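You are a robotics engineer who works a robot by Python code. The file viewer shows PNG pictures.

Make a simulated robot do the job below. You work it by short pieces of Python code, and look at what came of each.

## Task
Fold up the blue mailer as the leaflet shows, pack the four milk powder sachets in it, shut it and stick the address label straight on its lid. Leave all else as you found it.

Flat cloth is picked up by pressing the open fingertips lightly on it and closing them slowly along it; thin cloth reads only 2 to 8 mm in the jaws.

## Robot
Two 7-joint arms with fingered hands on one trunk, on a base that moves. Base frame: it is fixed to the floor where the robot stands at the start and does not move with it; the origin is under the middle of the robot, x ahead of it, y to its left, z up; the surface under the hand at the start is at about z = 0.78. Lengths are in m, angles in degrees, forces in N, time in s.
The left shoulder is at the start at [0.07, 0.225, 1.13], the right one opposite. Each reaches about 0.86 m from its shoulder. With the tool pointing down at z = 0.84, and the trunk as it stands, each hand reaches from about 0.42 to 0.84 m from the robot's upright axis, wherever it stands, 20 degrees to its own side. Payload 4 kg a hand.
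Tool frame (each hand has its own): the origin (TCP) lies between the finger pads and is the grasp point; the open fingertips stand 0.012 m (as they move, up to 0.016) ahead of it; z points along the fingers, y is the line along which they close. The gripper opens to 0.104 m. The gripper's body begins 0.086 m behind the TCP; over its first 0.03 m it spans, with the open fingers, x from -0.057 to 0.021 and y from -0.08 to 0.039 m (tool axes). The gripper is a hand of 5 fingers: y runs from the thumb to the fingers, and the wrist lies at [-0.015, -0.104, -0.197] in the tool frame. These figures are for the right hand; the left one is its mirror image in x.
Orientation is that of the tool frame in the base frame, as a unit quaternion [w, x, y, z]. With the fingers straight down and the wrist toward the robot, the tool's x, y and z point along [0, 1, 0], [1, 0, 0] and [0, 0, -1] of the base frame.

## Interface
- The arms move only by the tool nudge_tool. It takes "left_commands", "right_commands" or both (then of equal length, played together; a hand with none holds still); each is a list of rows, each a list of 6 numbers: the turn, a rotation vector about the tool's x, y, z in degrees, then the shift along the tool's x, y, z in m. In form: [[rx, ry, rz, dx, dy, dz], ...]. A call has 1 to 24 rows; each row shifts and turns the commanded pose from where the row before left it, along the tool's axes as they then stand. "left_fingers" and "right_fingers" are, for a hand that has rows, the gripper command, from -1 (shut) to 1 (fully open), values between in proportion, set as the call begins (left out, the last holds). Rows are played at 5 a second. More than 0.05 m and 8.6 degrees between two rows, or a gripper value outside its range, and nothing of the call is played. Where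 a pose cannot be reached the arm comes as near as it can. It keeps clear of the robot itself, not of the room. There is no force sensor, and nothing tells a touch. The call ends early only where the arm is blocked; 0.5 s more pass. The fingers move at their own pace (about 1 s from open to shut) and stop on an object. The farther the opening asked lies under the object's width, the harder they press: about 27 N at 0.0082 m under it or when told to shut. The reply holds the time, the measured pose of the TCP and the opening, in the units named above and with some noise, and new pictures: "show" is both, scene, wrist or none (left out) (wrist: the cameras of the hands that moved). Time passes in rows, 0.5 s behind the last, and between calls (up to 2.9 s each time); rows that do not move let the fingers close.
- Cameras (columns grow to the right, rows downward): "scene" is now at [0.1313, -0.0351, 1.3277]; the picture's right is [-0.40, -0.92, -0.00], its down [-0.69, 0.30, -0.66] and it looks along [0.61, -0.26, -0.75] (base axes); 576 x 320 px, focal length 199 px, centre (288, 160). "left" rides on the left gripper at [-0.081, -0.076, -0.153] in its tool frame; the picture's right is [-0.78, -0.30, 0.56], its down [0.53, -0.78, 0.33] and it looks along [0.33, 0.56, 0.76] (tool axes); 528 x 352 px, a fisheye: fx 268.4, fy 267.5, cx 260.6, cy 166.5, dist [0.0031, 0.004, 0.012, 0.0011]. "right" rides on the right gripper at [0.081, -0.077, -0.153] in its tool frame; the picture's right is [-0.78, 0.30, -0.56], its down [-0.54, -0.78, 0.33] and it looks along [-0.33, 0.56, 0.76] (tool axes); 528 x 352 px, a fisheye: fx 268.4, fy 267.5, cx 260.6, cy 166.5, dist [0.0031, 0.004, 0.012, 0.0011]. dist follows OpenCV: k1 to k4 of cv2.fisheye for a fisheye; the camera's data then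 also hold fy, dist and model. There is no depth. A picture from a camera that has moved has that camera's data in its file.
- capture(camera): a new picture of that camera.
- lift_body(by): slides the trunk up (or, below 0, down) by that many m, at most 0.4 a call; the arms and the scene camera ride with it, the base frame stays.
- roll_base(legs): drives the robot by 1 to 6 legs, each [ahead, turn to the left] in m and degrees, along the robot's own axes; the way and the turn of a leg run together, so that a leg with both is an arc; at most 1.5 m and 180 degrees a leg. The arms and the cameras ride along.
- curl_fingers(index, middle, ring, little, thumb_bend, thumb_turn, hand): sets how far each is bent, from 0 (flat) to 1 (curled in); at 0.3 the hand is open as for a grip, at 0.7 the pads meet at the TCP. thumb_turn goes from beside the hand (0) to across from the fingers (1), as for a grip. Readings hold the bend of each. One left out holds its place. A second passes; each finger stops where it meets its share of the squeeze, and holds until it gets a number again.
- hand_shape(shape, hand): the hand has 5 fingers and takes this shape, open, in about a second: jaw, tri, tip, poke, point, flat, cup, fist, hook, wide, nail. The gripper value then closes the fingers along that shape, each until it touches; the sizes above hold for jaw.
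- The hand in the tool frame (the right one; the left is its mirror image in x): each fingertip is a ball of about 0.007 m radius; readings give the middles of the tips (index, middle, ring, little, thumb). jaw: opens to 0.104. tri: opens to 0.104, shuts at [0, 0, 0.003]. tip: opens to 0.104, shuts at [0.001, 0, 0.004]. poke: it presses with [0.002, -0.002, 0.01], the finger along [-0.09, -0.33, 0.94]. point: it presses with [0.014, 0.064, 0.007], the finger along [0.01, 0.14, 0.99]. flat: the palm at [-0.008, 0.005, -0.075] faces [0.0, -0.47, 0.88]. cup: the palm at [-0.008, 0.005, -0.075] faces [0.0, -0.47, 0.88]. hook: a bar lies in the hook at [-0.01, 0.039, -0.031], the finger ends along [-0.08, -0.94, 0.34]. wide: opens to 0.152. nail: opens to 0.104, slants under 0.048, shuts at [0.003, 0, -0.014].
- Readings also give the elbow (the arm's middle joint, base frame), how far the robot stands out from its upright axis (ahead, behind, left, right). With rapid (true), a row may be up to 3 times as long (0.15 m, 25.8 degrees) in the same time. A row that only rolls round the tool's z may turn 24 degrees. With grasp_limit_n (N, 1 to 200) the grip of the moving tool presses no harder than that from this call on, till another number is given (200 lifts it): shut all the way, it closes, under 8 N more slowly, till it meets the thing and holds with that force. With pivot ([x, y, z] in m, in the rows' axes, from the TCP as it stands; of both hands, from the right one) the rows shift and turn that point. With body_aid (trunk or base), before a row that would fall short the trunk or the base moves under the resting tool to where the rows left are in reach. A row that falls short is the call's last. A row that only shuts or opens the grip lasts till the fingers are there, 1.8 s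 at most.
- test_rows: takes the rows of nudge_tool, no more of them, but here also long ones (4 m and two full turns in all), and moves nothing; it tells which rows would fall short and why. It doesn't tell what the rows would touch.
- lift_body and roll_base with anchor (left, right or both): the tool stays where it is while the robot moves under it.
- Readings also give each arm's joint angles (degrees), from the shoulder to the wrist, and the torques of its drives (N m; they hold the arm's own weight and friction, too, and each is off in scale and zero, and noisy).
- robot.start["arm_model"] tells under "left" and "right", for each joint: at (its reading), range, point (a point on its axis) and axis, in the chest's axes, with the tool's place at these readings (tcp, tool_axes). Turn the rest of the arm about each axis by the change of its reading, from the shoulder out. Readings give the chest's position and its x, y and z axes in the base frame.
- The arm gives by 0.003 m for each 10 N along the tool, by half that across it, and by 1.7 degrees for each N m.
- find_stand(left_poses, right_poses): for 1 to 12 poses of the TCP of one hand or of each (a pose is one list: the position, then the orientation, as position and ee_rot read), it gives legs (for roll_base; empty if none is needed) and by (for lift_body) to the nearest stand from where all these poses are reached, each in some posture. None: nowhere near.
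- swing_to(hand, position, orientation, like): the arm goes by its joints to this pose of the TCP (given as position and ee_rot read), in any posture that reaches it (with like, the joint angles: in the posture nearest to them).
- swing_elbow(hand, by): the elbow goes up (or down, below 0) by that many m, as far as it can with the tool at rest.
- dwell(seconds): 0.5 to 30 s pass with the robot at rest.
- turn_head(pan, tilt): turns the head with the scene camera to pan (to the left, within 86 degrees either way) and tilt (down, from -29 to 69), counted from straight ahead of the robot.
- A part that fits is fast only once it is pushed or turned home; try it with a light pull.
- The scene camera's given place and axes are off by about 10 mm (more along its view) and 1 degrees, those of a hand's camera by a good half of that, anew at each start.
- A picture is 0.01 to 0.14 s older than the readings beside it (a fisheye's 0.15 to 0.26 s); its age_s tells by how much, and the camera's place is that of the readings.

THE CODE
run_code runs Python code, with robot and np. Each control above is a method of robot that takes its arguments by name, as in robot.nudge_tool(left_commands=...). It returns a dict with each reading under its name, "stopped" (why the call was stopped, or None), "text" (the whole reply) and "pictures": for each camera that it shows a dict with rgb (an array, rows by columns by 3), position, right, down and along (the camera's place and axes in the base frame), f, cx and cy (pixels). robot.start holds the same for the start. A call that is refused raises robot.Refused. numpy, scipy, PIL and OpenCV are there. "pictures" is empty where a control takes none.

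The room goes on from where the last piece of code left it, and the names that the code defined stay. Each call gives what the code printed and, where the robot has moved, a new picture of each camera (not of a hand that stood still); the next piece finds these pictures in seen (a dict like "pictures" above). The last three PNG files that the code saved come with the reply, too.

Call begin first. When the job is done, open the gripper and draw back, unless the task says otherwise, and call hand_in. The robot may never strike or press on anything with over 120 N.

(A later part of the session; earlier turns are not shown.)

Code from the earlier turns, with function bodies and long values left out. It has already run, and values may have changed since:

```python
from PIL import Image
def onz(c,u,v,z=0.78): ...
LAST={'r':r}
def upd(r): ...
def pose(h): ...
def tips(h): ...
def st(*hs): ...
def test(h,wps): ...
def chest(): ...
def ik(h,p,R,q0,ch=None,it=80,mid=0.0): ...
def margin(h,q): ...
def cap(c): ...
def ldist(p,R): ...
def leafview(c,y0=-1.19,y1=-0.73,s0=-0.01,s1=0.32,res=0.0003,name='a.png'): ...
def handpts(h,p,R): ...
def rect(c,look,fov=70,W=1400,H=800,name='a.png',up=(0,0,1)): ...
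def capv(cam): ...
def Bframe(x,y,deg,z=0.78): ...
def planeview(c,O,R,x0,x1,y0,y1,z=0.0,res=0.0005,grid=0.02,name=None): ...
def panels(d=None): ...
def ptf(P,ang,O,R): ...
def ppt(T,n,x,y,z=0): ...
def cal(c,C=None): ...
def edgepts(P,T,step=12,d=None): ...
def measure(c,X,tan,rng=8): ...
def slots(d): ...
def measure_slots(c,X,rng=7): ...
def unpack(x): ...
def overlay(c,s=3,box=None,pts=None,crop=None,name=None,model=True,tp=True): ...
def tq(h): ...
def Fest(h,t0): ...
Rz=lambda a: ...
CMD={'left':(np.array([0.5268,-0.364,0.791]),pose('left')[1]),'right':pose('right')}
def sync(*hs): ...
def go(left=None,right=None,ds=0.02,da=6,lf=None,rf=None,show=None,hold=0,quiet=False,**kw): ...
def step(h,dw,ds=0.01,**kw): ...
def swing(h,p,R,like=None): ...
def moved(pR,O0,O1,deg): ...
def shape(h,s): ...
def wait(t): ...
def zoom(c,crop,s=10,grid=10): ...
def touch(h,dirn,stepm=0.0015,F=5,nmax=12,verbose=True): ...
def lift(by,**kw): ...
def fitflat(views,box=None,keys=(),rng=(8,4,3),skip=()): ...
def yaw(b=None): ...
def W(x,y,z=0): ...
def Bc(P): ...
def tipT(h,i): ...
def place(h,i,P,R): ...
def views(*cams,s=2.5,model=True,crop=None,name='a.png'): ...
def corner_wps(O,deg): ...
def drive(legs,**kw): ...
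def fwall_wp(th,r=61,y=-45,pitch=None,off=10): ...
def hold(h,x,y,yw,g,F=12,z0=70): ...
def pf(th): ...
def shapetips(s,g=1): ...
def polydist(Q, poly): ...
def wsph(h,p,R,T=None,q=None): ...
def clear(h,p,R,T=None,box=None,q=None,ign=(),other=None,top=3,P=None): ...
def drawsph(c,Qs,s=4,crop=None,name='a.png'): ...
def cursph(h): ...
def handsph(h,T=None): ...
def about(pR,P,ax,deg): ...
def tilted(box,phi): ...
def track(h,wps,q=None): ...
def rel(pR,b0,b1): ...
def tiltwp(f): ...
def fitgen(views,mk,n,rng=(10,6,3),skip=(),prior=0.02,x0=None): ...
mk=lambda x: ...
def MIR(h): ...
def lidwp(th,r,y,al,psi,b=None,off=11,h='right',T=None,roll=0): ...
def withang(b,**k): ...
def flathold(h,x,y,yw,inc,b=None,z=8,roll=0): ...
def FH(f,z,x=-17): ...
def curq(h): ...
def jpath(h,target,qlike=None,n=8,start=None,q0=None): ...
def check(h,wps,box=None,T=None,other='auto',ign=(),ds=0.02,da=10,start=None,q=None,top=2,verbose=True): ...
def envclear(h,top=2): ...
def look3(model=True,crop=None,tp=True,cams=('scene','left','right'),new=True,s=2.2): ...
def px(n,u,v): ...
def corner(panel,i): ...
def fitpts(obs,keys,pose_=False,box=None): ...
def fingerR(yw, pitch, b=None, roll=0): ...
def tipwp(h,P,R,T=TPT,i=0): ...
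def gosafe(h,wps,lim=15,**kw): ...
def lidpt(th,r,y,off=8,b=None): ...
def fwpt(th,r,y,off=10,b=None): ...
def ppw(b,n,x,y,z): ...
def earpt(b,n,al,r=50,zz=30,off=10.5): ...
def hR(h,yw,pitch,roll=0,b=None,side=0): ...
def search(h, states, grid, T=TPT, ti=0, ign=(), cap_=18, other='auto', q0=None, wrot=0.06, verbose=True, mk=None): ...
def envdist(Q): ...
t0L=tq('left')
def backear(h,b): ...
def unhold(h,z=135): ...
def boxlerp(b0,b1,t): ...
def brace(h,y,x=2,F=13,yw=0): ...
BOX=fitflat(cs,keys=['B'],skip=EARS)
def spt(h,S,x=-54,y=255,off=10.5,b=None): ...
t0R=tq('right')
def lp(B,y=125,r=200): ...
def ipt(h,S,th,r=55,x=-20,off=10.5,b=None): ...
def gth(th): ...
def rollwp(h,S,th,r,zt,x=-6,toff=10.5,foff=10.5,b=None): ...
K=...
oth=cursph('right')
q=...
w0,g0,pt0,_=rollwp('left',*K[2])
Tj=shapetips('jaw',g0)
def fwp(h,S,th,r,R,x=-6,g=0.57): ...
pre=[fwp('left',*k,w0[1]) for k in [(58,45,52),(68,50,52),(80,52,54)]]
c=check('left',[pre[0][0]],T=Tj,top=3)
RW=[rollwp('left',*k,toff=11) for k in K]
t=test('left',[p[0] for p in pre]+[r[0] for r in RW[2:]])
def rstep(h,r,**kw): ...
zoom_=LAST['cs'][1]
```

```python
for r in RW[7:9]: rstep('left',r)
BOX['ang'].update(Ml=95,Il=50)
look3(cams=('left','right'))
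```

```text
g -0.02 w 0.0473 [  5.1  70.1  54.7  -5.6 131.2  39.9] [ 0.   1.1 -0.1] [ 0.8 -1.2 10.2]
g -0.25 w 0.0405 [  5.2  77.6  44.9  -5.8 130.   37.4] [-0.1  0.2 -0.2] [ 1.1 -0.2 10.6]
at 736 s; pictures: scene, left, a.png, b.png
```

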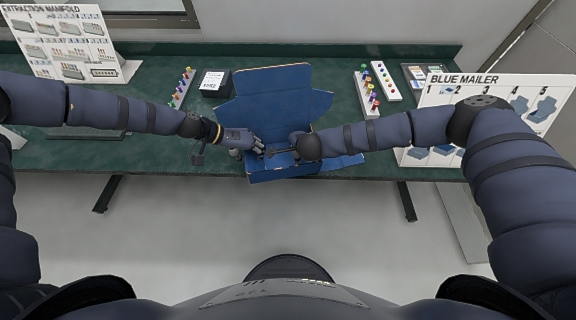

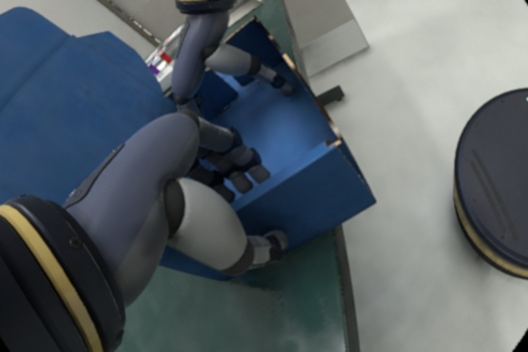

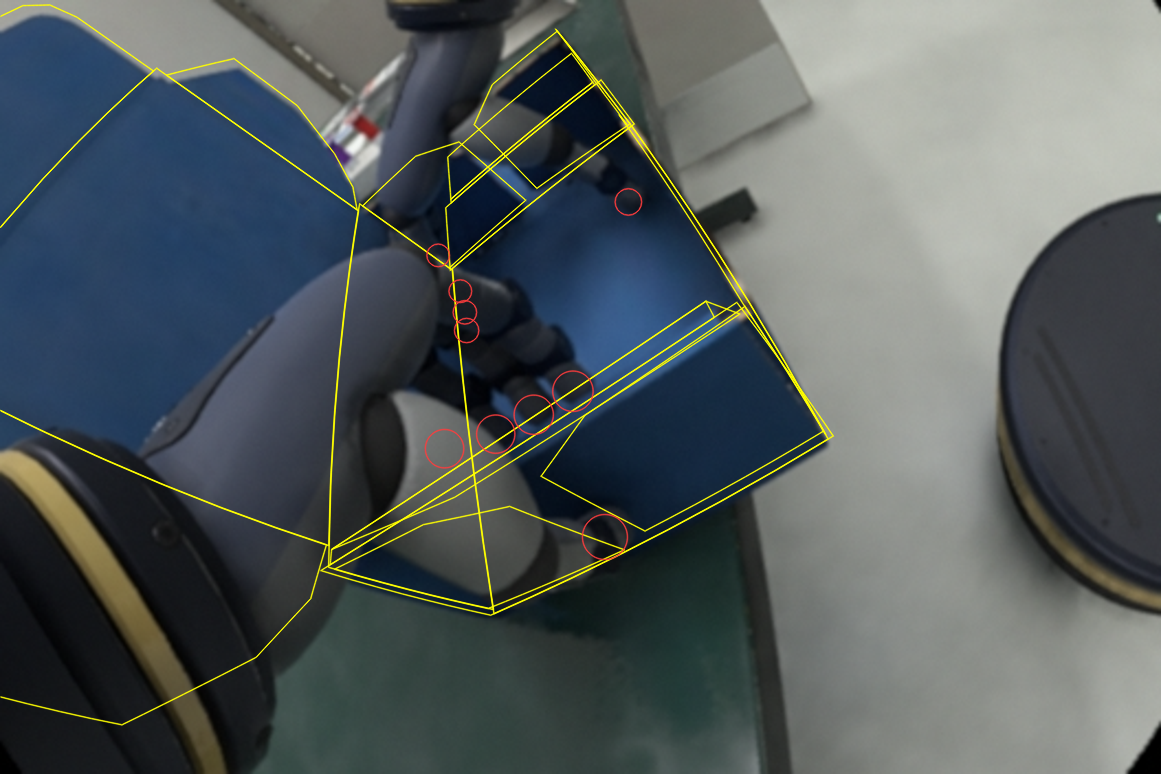

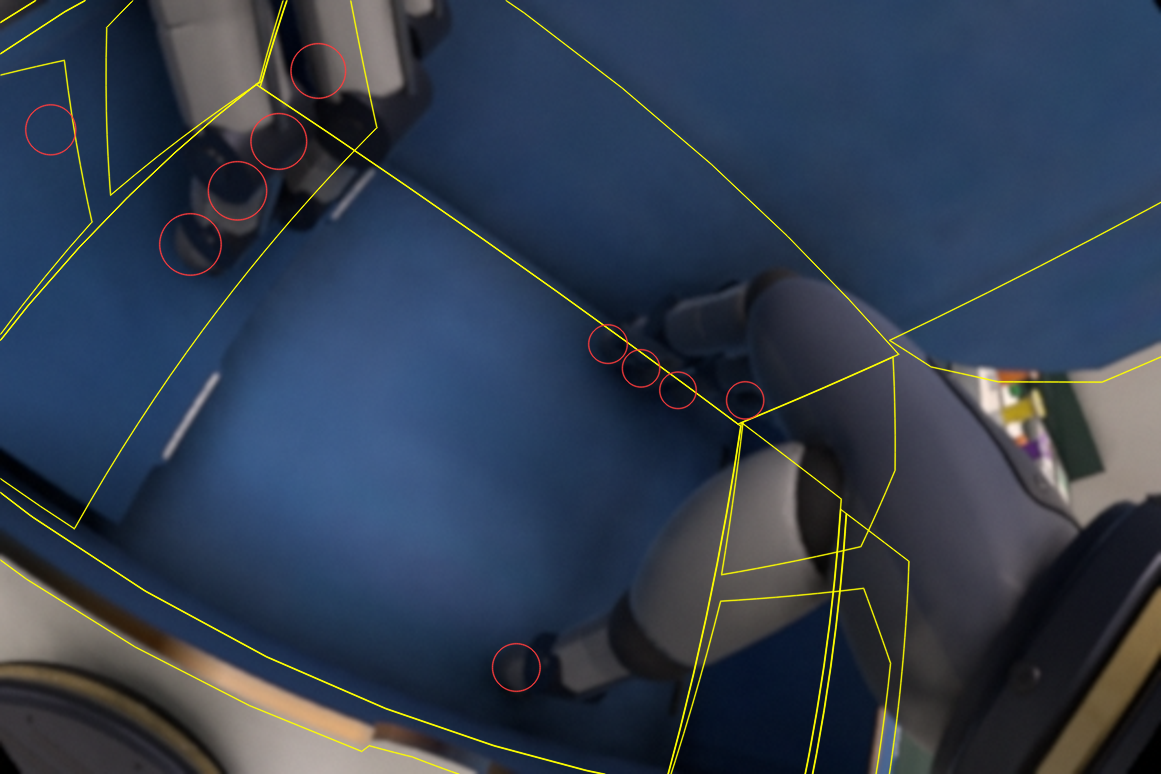

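```python
rstep('left',RW[9],grasp_limit_n=20)
mid=rollwp('left',90,173,54,32,toff=11); rstep('left',mid)
BOX['ang'].update(Ml=92,Il=78)
look3(cams=('left','right'),model=False)
```

```text
g -0.50 w 0.0295 [  3.4  88.4  36.5  -6.4 129.4  35.3] [-1.  -0.2 -0.5] [ 0.6 -0.5 11.2]
g -0.63 w 0.0223 [  4.8  94.8  33.5  -6.1 129.3  35.3] [-0.1  0.  -0.1] [ 1.3 -0.4 10.1]
at 742 s; pictures: scene, left, a.png, b.png
```

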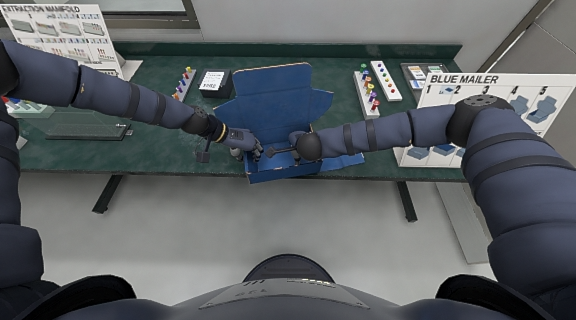

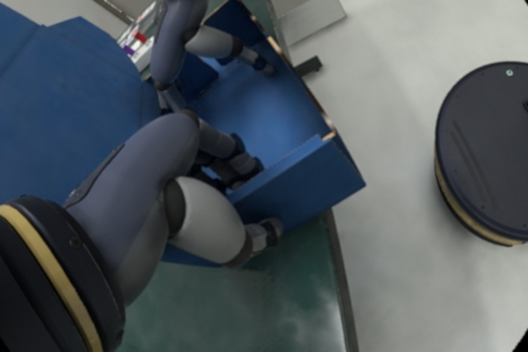

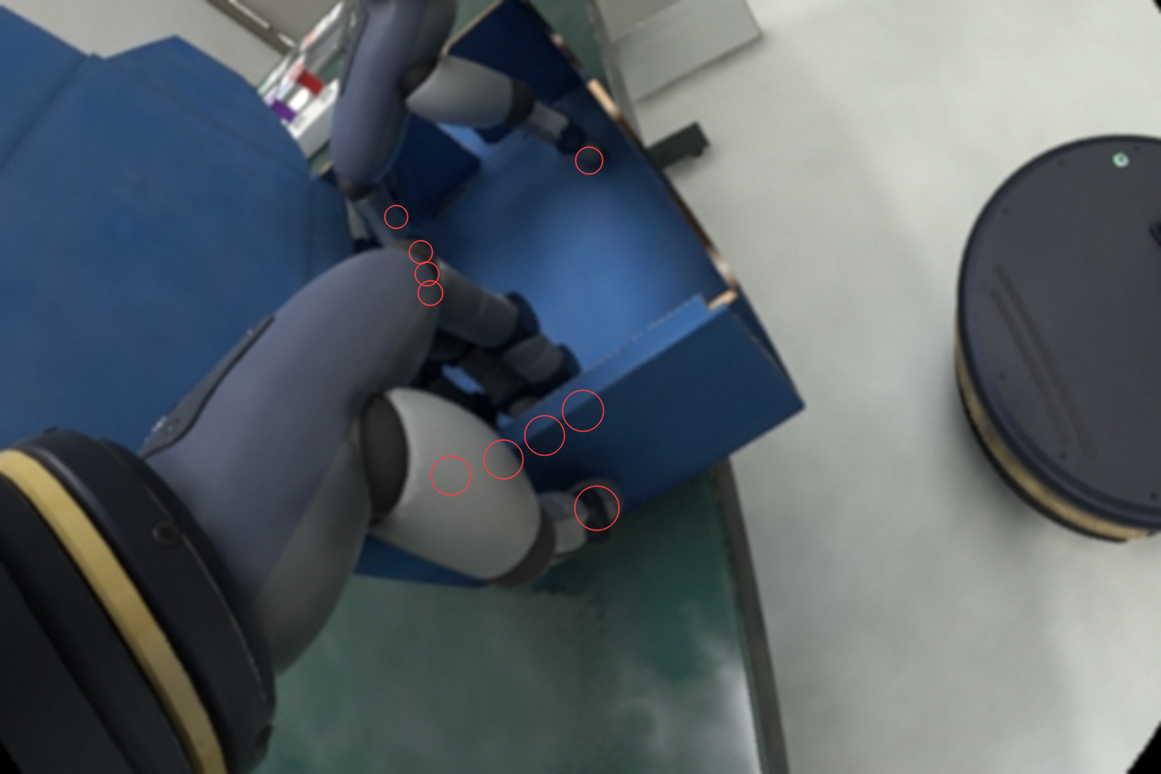

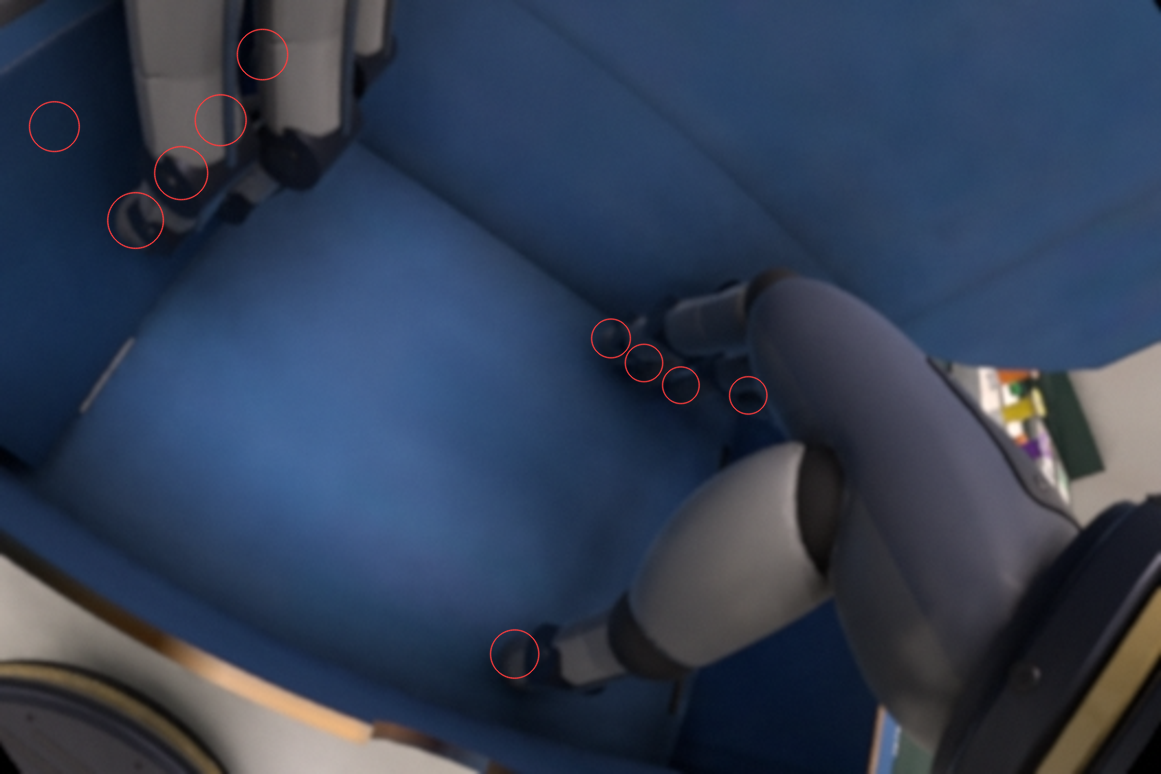

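```python
fin=rollwp('left',90,180,56,29,toff=11)
rstep('left',fin)
go(left=[(None,None)],lf=-1,hold=4,grasp_limit_n=20)
print(Bc(tips('left')).round(1),Fest('right',t0R).round(1))
BOX['ang'].update(Ml=90,Il=90)
look3(cams=('left','right'),model=False)
```

```text
g -0.76 w 0.0221 [  4.5  95.4  34.4  -6.  130.1  36.6] [ 0.  -2.5  4.2] [ 1.5 -0.2 10.5]
left at [ 0.3629 -0.2126  0.8212] err mm [-0.1 -2.4  4.3] deg 0.9 w 0.0209 marg 0
[[-12.5  96.8  33.6]
 [  4.6  96.   33.2]
 [ 20.3  97.2  38.7]
 [ 36.9  98.3  49.9]
 [ -6.2 128.9  36.2]] [2.  0.6 9.4]
at 747 s; pictures: scene, a.png, b.png
```

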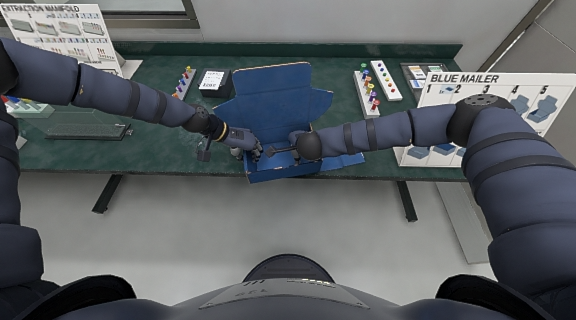

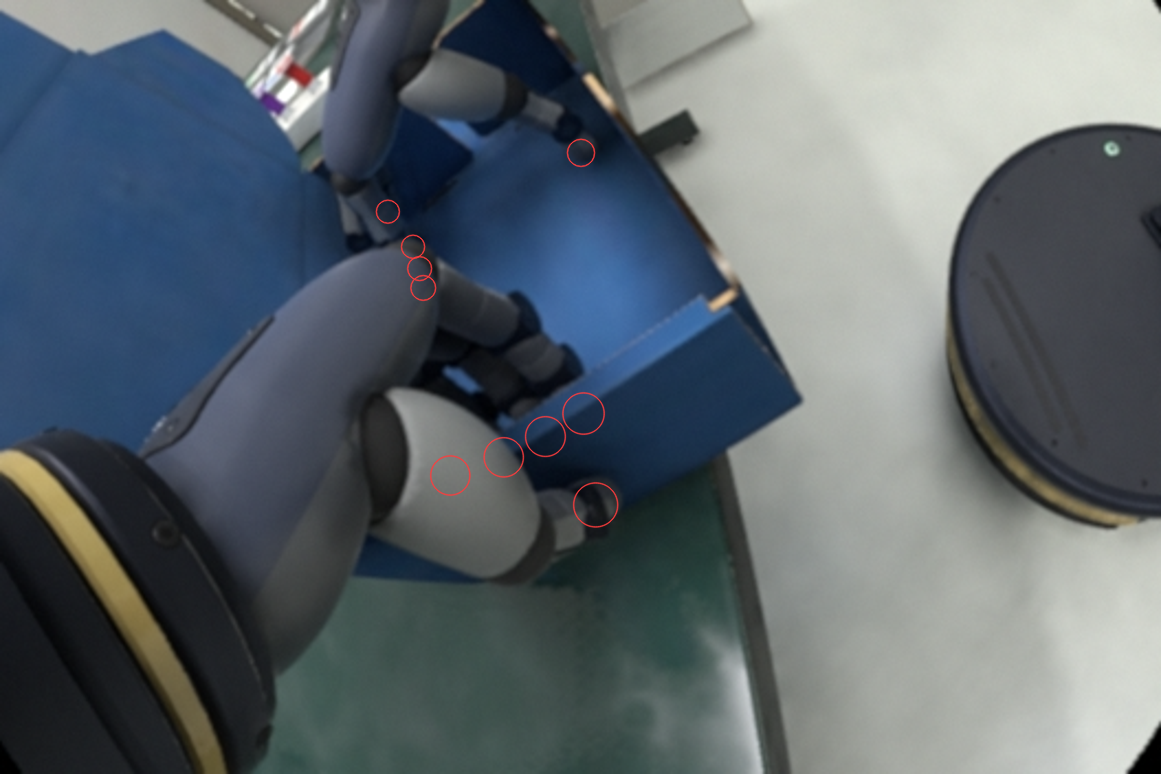

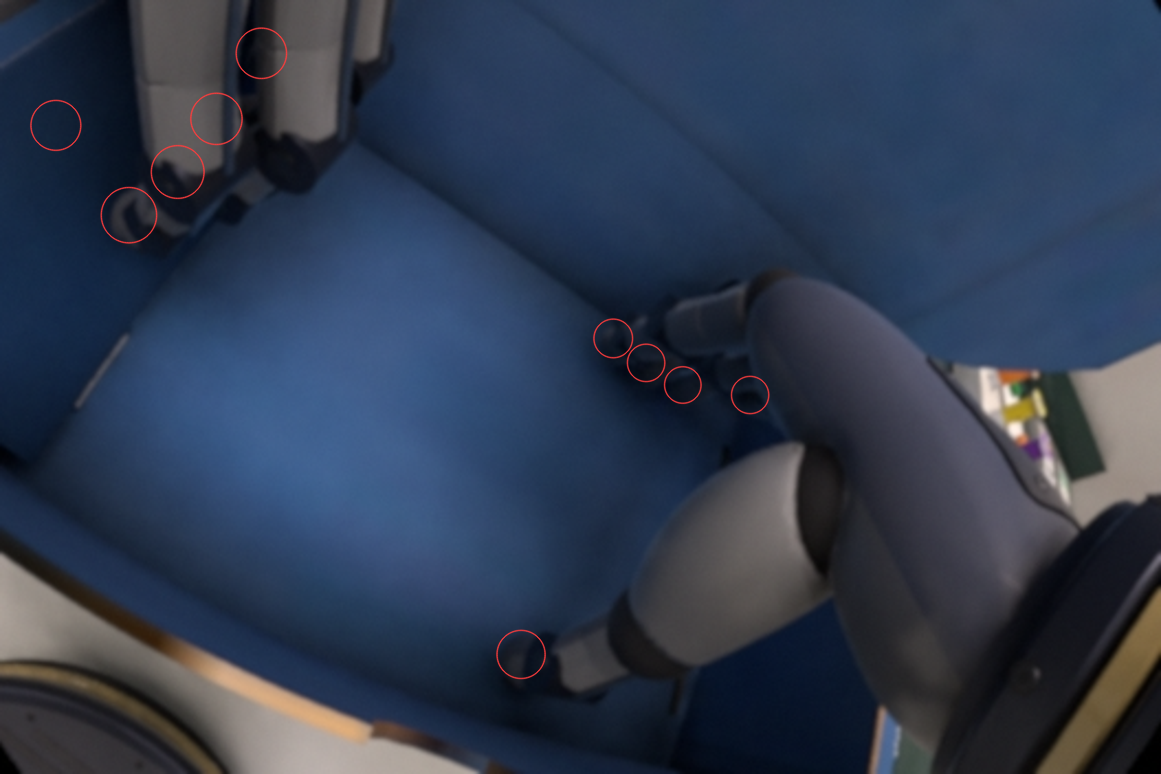

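```python
st(); print(LAST['r']['text'][:1500])
c=LAST['cs'][1]; Image.fromarray(c['rgb']).crop((0,90,130,230)).resize((910,980),Image.BICUBIC).save('z.png')
c=LAST['cs'][0]; Image.fromarray(c['rgb']).crop((270,110,370,200)).resize((1000,900),Image.BICUBIC).save('y.png')
cc=cal(LAST['cs'][1])
for u,v in [(127,335),(78,407)]:
    print(Bc(onz(cc,u/2.2,v/2.2,0.7834+0.001)))
```

```text
left p [ 0.3629 -0.2126  0.8212] y [ 0.18 -0.98 -0.02] z [-0.01  0.02 -1.  ] w 0.0209 q [104.1, 32.0, -146.6, 98.4, -19.0, 15.3, 98.9] elb [0.2316, 0.0449, 1.2518]
right p [ 0.4041 -0.3697  0.7928] y [0.98 0.19 0.02] z [ 0.02 -0.   -1.  ] w 0.0931 q [76.4, 22.9, -112.5, 100.6, 28.6, -61.7, 93.5] elb [0.2575, -0.683, 1.1203]
time: 746.5
left_position: [0.3629, -0.2126, 0.8212]
left_ee_rot: [-0.011, 0.996, 0.092, -0.002]
left_width: 0.0209
left_shape: jaw
left_bend: [0.62, 0.61, 0.63, 0.65, 0.63, 1.0]
left_fingertips: [[-0.0059, 0.0181, 0.0038], [0.0112, 0.0188, 0.0042], [0.0269, 0.0174, -0.0013], [0.0435, 0.0159, -0.0125], [0.0002, -0.0141, 0.0019]]
left_joint angles: [104.1, 32.0, -146.6, 98.4, -19.0, 15.3, 98.9]
left_joint torques: [13.05, 1.2, 4.04, -1.49, -0.14, -0.33, -0.31]
left_elbow: [0.2316, 0.0449, 1.2518]
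right_position: [0.4041, -0.3697, 0.7928]
right_ee_rot: [0.008, 0.638, 0.77, 0.006]
right_width: 0.0931
right_shape: jaw
right_bend: [0.3, 0.3, 0.3, 0.31, 0.38, 0.97]
right_fingertips: [[0.0062, 0.0586, 0.0026], [-0.0105, 0.059, 0.0034], [-0.0273, 0.0584, 0.0005], [-0.0442, 0.0568, -0.0194], [0.0011, -0.055, 0.0014]]
right_joint angles: [76.4, 22.9, -112.5, 100.6, 28.6, -61.7, 93.5]
right_joint torques: [10.41, 0.63, 2.83, 1.47, 0.61, -0.02, 0.02]
right_elbow: [0.2575, -0.683, 1.1203]
left joints allow a turn about the tool's z of: [330.0, 0.0]
trunk travel left (down, up): [-0.697, 0.243]
robot x, y, heading: [-0.1153, -0.3462, 0.6]
stands out: [0.597, 0.27, 0.47, 0.407]
chest position: [-0.1195, -0.3486, 1.2002]
chest axes: [[1.0, 0.008, 0.0017], [-0.008, 1.0, 0.0003], [-0.0017, -0.0003, 1.0]]
head pan, tilt: [0.1, 58.0]
[-26.2  88.6   1. ]
[-49.4  88.    1. ]
at 747 s; pictures: z.png, y.png
```

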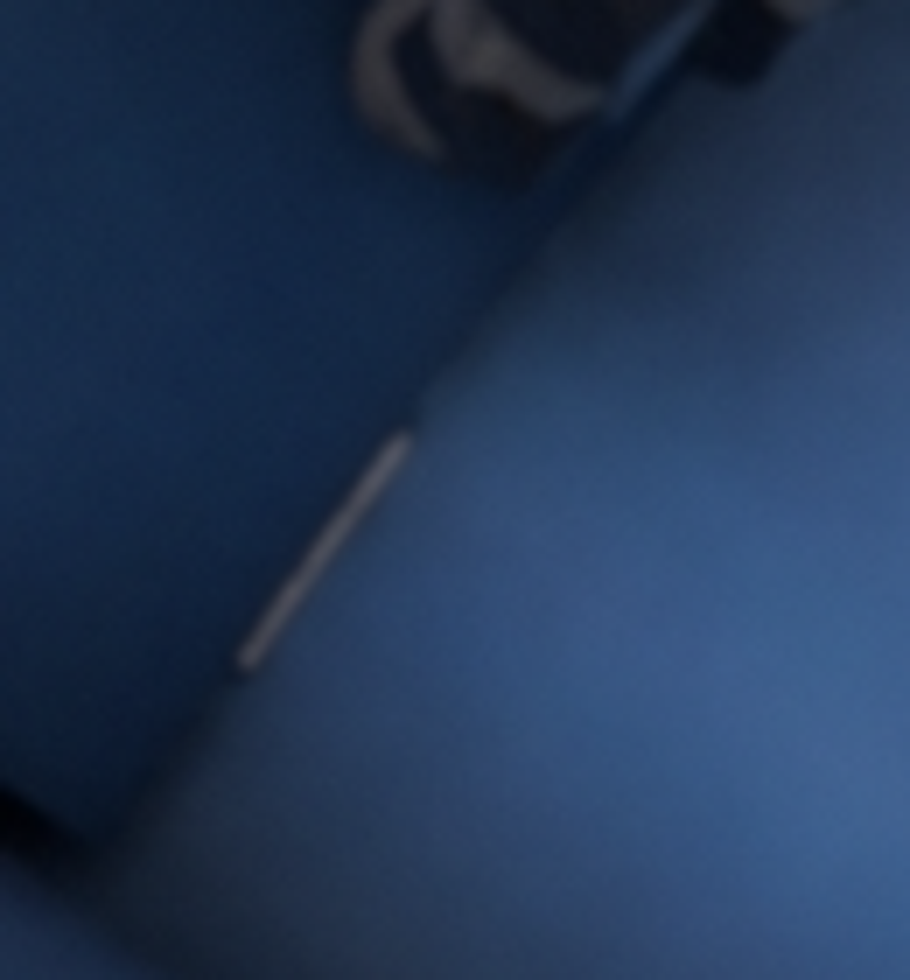

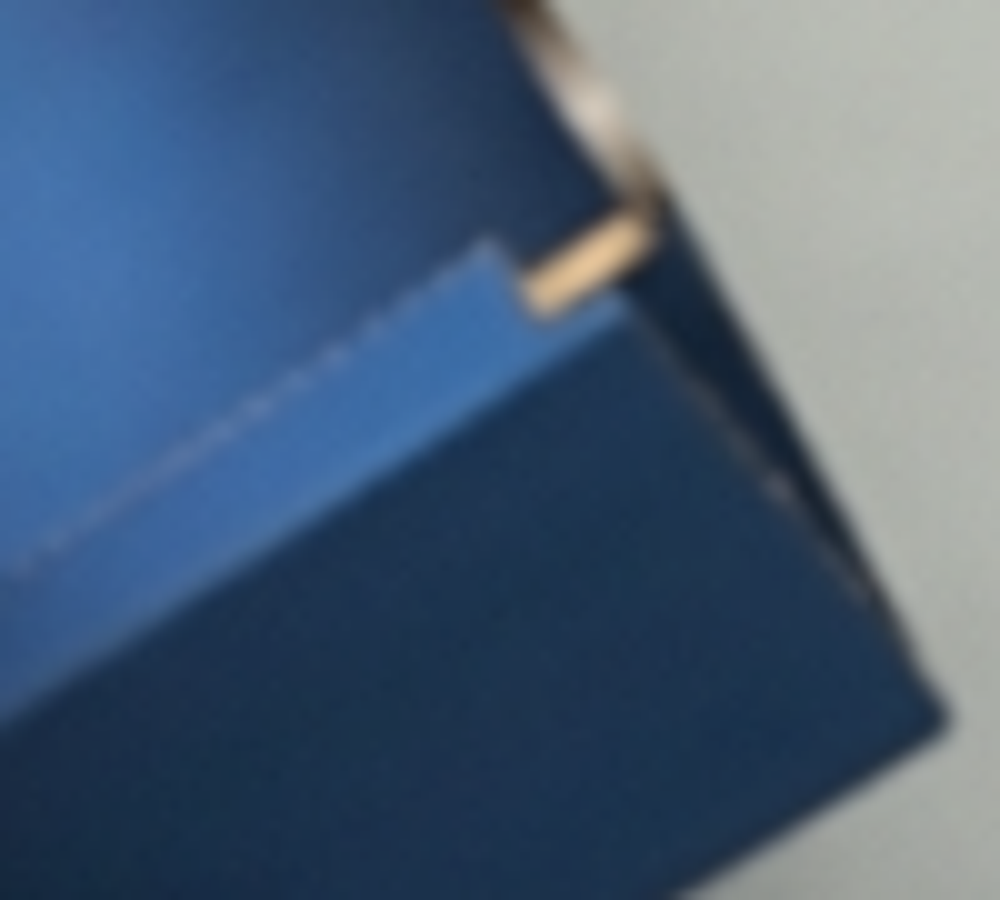

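```python
go(left=[(None,None)],lf=-0.45,hold=2,quiet=True)
r=upd(robot.swing_elbow(hand='left',by=-0.04)); st('left'); sync('left')
Rq=hR('left',90,6); wq=(W(-6,110,25),Rq)
bb=withang(BOX,Sl=90,Ml=95,Il=68)
print(clear('left',*wq,shapetips('jaw',-0.45),bb,None,[('_tip','Il'),('thb_tip','Sl')],None,top=5))
go(left=[wq],ds=0.004,da=2,hold=1); print(Bc(tips('left')).round(1))
go(left=[(None,None)],lf=-1,hold=5,grasp_limit_n=200)
print(Bc(tips('left')).round(1),Fest('right',t0R).round(1),LAST['r']['left_bend'])
look3(cams=('left','right'),model=False)
```

```text
left p [ 0.3637 -0.2118  0.8166] y [ 0.18 -0.98 -0.04] z [-0.01  0.04 -1.  ] w 0.0289 q [97.4, 38.6, -134.6, 98.7, -52.2, 20.8, 125.6] elb [0.2156, 0.0739, 1.2181]
[(2.1, 'EFl', 'thb_tip'), (5.2, 'Il', 'lit_d'), (6.2, 'EBl', 'thb_tip'), (11.2, 'Ml', 'lit_p'), (15.5, 'base', 'thb_tip')]
left at [ 0.3636 -0.2153  0.8091] err mm [-0.7  1.9  0.7] deg 0.1 w 0.0292 marg 23
[[-13.3  90.2  23.1]
 [  4.5  90.9  25.5]
 [ 21.7  92.9  28.7]
 [ 36.6  93.4  39.2]
 [ -6.4 130.5  20.8]]
left at [ 0.3618 -0.2129  0.8074] err mm [-2.5  4.3 -1. ] deg 0.1 w 0.0208 marg 23
[[-13.7  98.6  23.5]
 [  3.2  97.   22.4]
 [ 19.2  97.8  27. ]
 [ 34.7  99.3  37.6]
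 [ -8.2 129.8  20. ]] [ 0.4 -1.2 11.3] [0.64, 0.63, 0.63, 0.64, 0.62, 1.0]
at 755 s; pictures: scene, left, a.png, b.png
```

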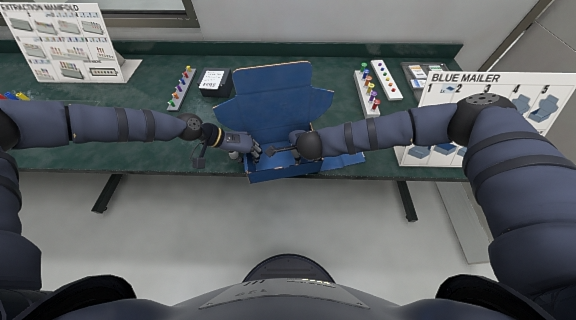

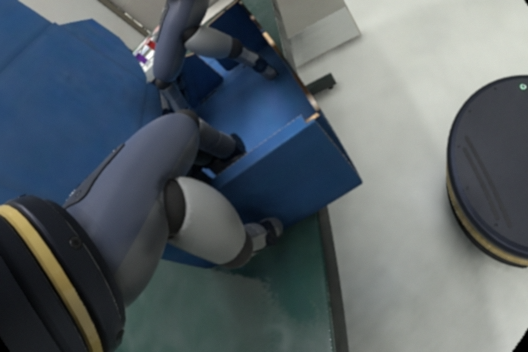

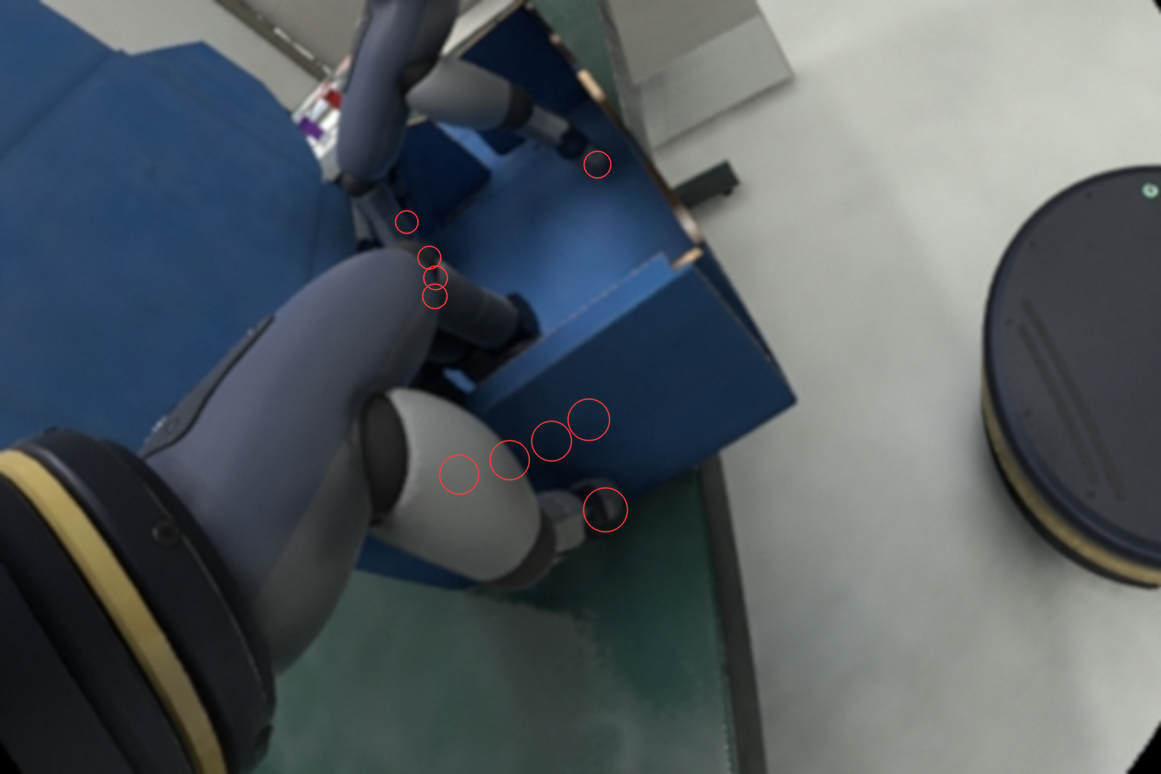

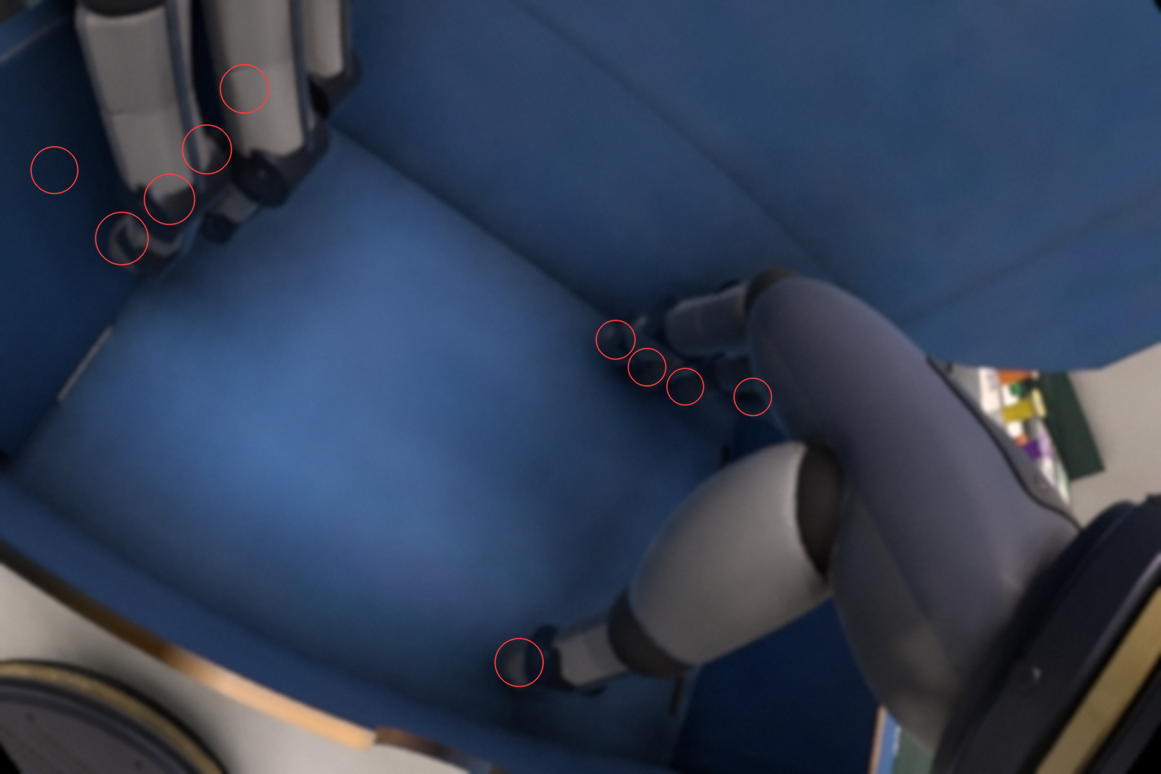

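```python
def rep(h='left'):
    oh='left' if h=='right' else 'right'
    print('w',LAST['r'][h+'_width'],Bc(tips(h))[[0,1,4]].round(1).ravel(),'err',(BOX['R'].T@(pose(h)[0]-CMD[h][0])*1000).round(1),Fest(oh,t0R if oh=='right' else t0L).round(1))
for y in (112.5,115,117):
    go(left=[(W(-6,y,24),Rq)],ds=0.003,hold=1,quiet=True); rep()
go(left=[(W(-6,117,24),hR('left',90,14))],da=2,hold=1,quiet=True); rep()
look3(cams=('left','right'),model=False)
```

```text
w 0.0202 [-13.5  98.7  23.7   3.2  99.   22.5  -7.6 129.1  20.2] err [-1.9  2.5 -0.1] [ 0.9 -1.1 10.7]
w 0.0154 [-13.7 105.1  23.7   4.  104.2  24.2  -6.5 128.5  21.3] err [-0.8  3.6  0.4] [ 0.2 -0.8 11.1]
w 0.009 [-13.6 109.3  21.4   2.4 109.1  21.9  -7.8 128.2  22.1] err [-2.3  3.3 -0.4] [ 0.4 -0.9 11.4]
w 0.008 [-15.5 108.9  23.3   4.  107.9  23.2  -6.8 126.9  20.4] err [-0.2  2.5  0. ] [ 1.1 -1.  10.9]
at 762 s; pictures: scene, left, a.png, b.png
```

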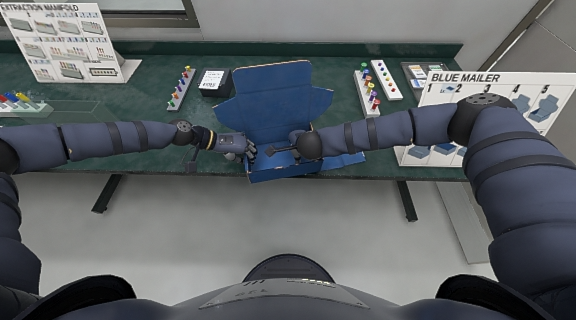

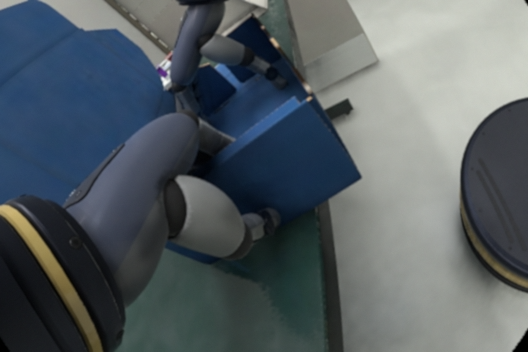

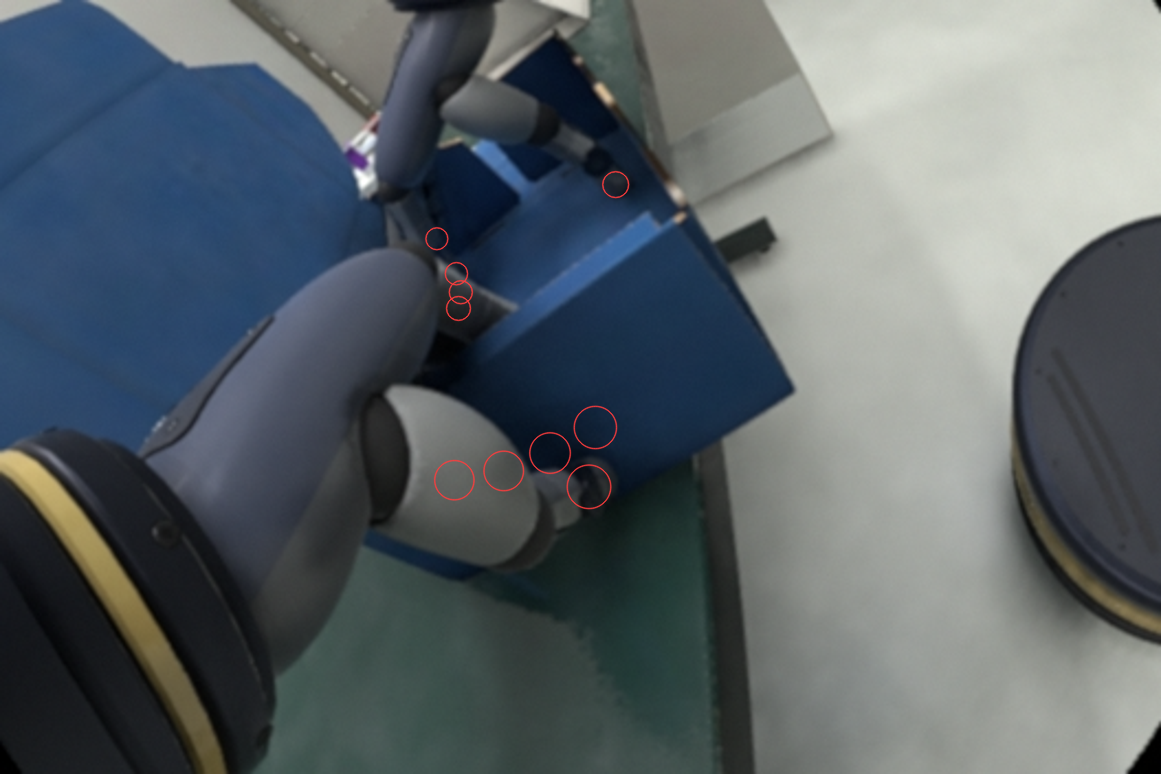

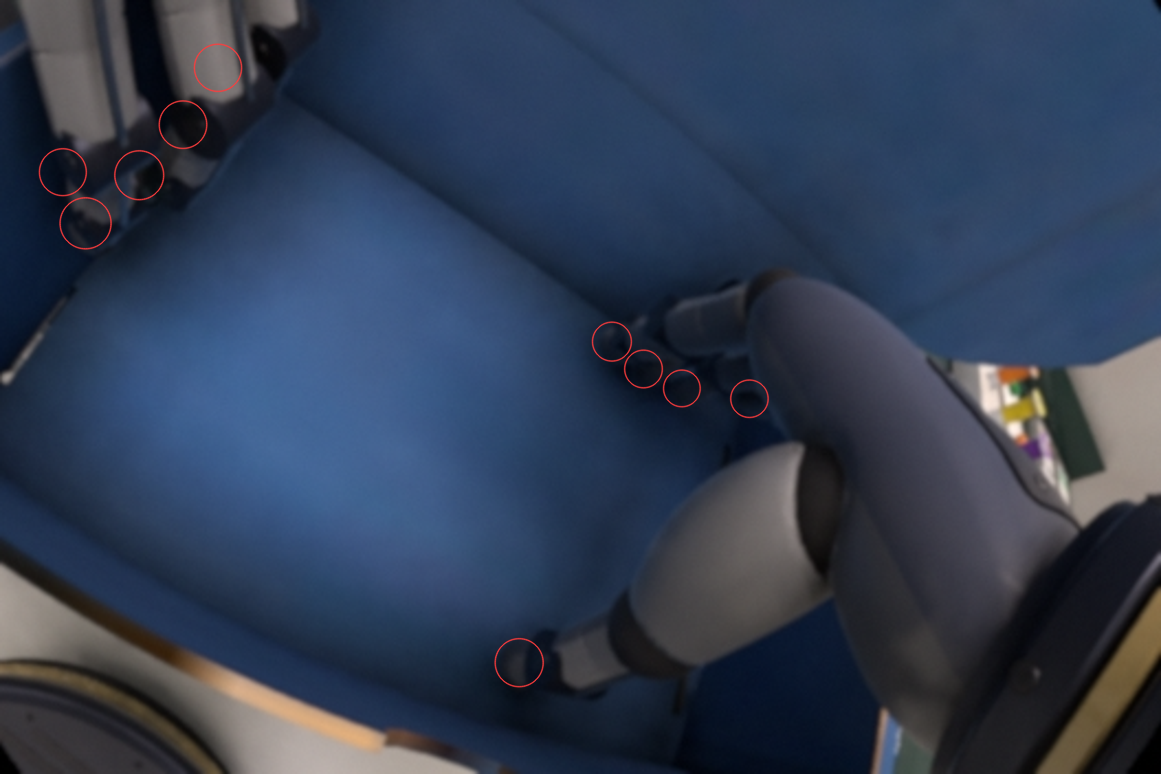

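```python
go(left=[(W(-6,117,24),hR('left',90,8))],da=2,hold=10,quiet=True); rep()
go(left=[(None,None)],lf=-0.2,hold=3,quiet=True); rep()
look3(cams=('left','right'),model=False)
c=LAST['cs'][1]; Image.fromarray(c['rgb']).crop((0,20,160,220)).resize((800,1000),Image.BICUBIC).save('z.png')
```

```text
w 0.0076 [-13.8 110.8  23.3   2.9 109.1  23.4  -8.5 128.1  22.1] err [-1.   2.9  0.9] [ 1.5 -0.3 10.4]
w 0.0415 [-13.2  90.1  24.8   4.5  89.5  24.5  -7.  146.8  17.5] err [-1.3  1.2  0.3] [ 1.1 -0.5 10.3]
at 770 s; pictures: scene, left, a.png, b.png, z.png
```

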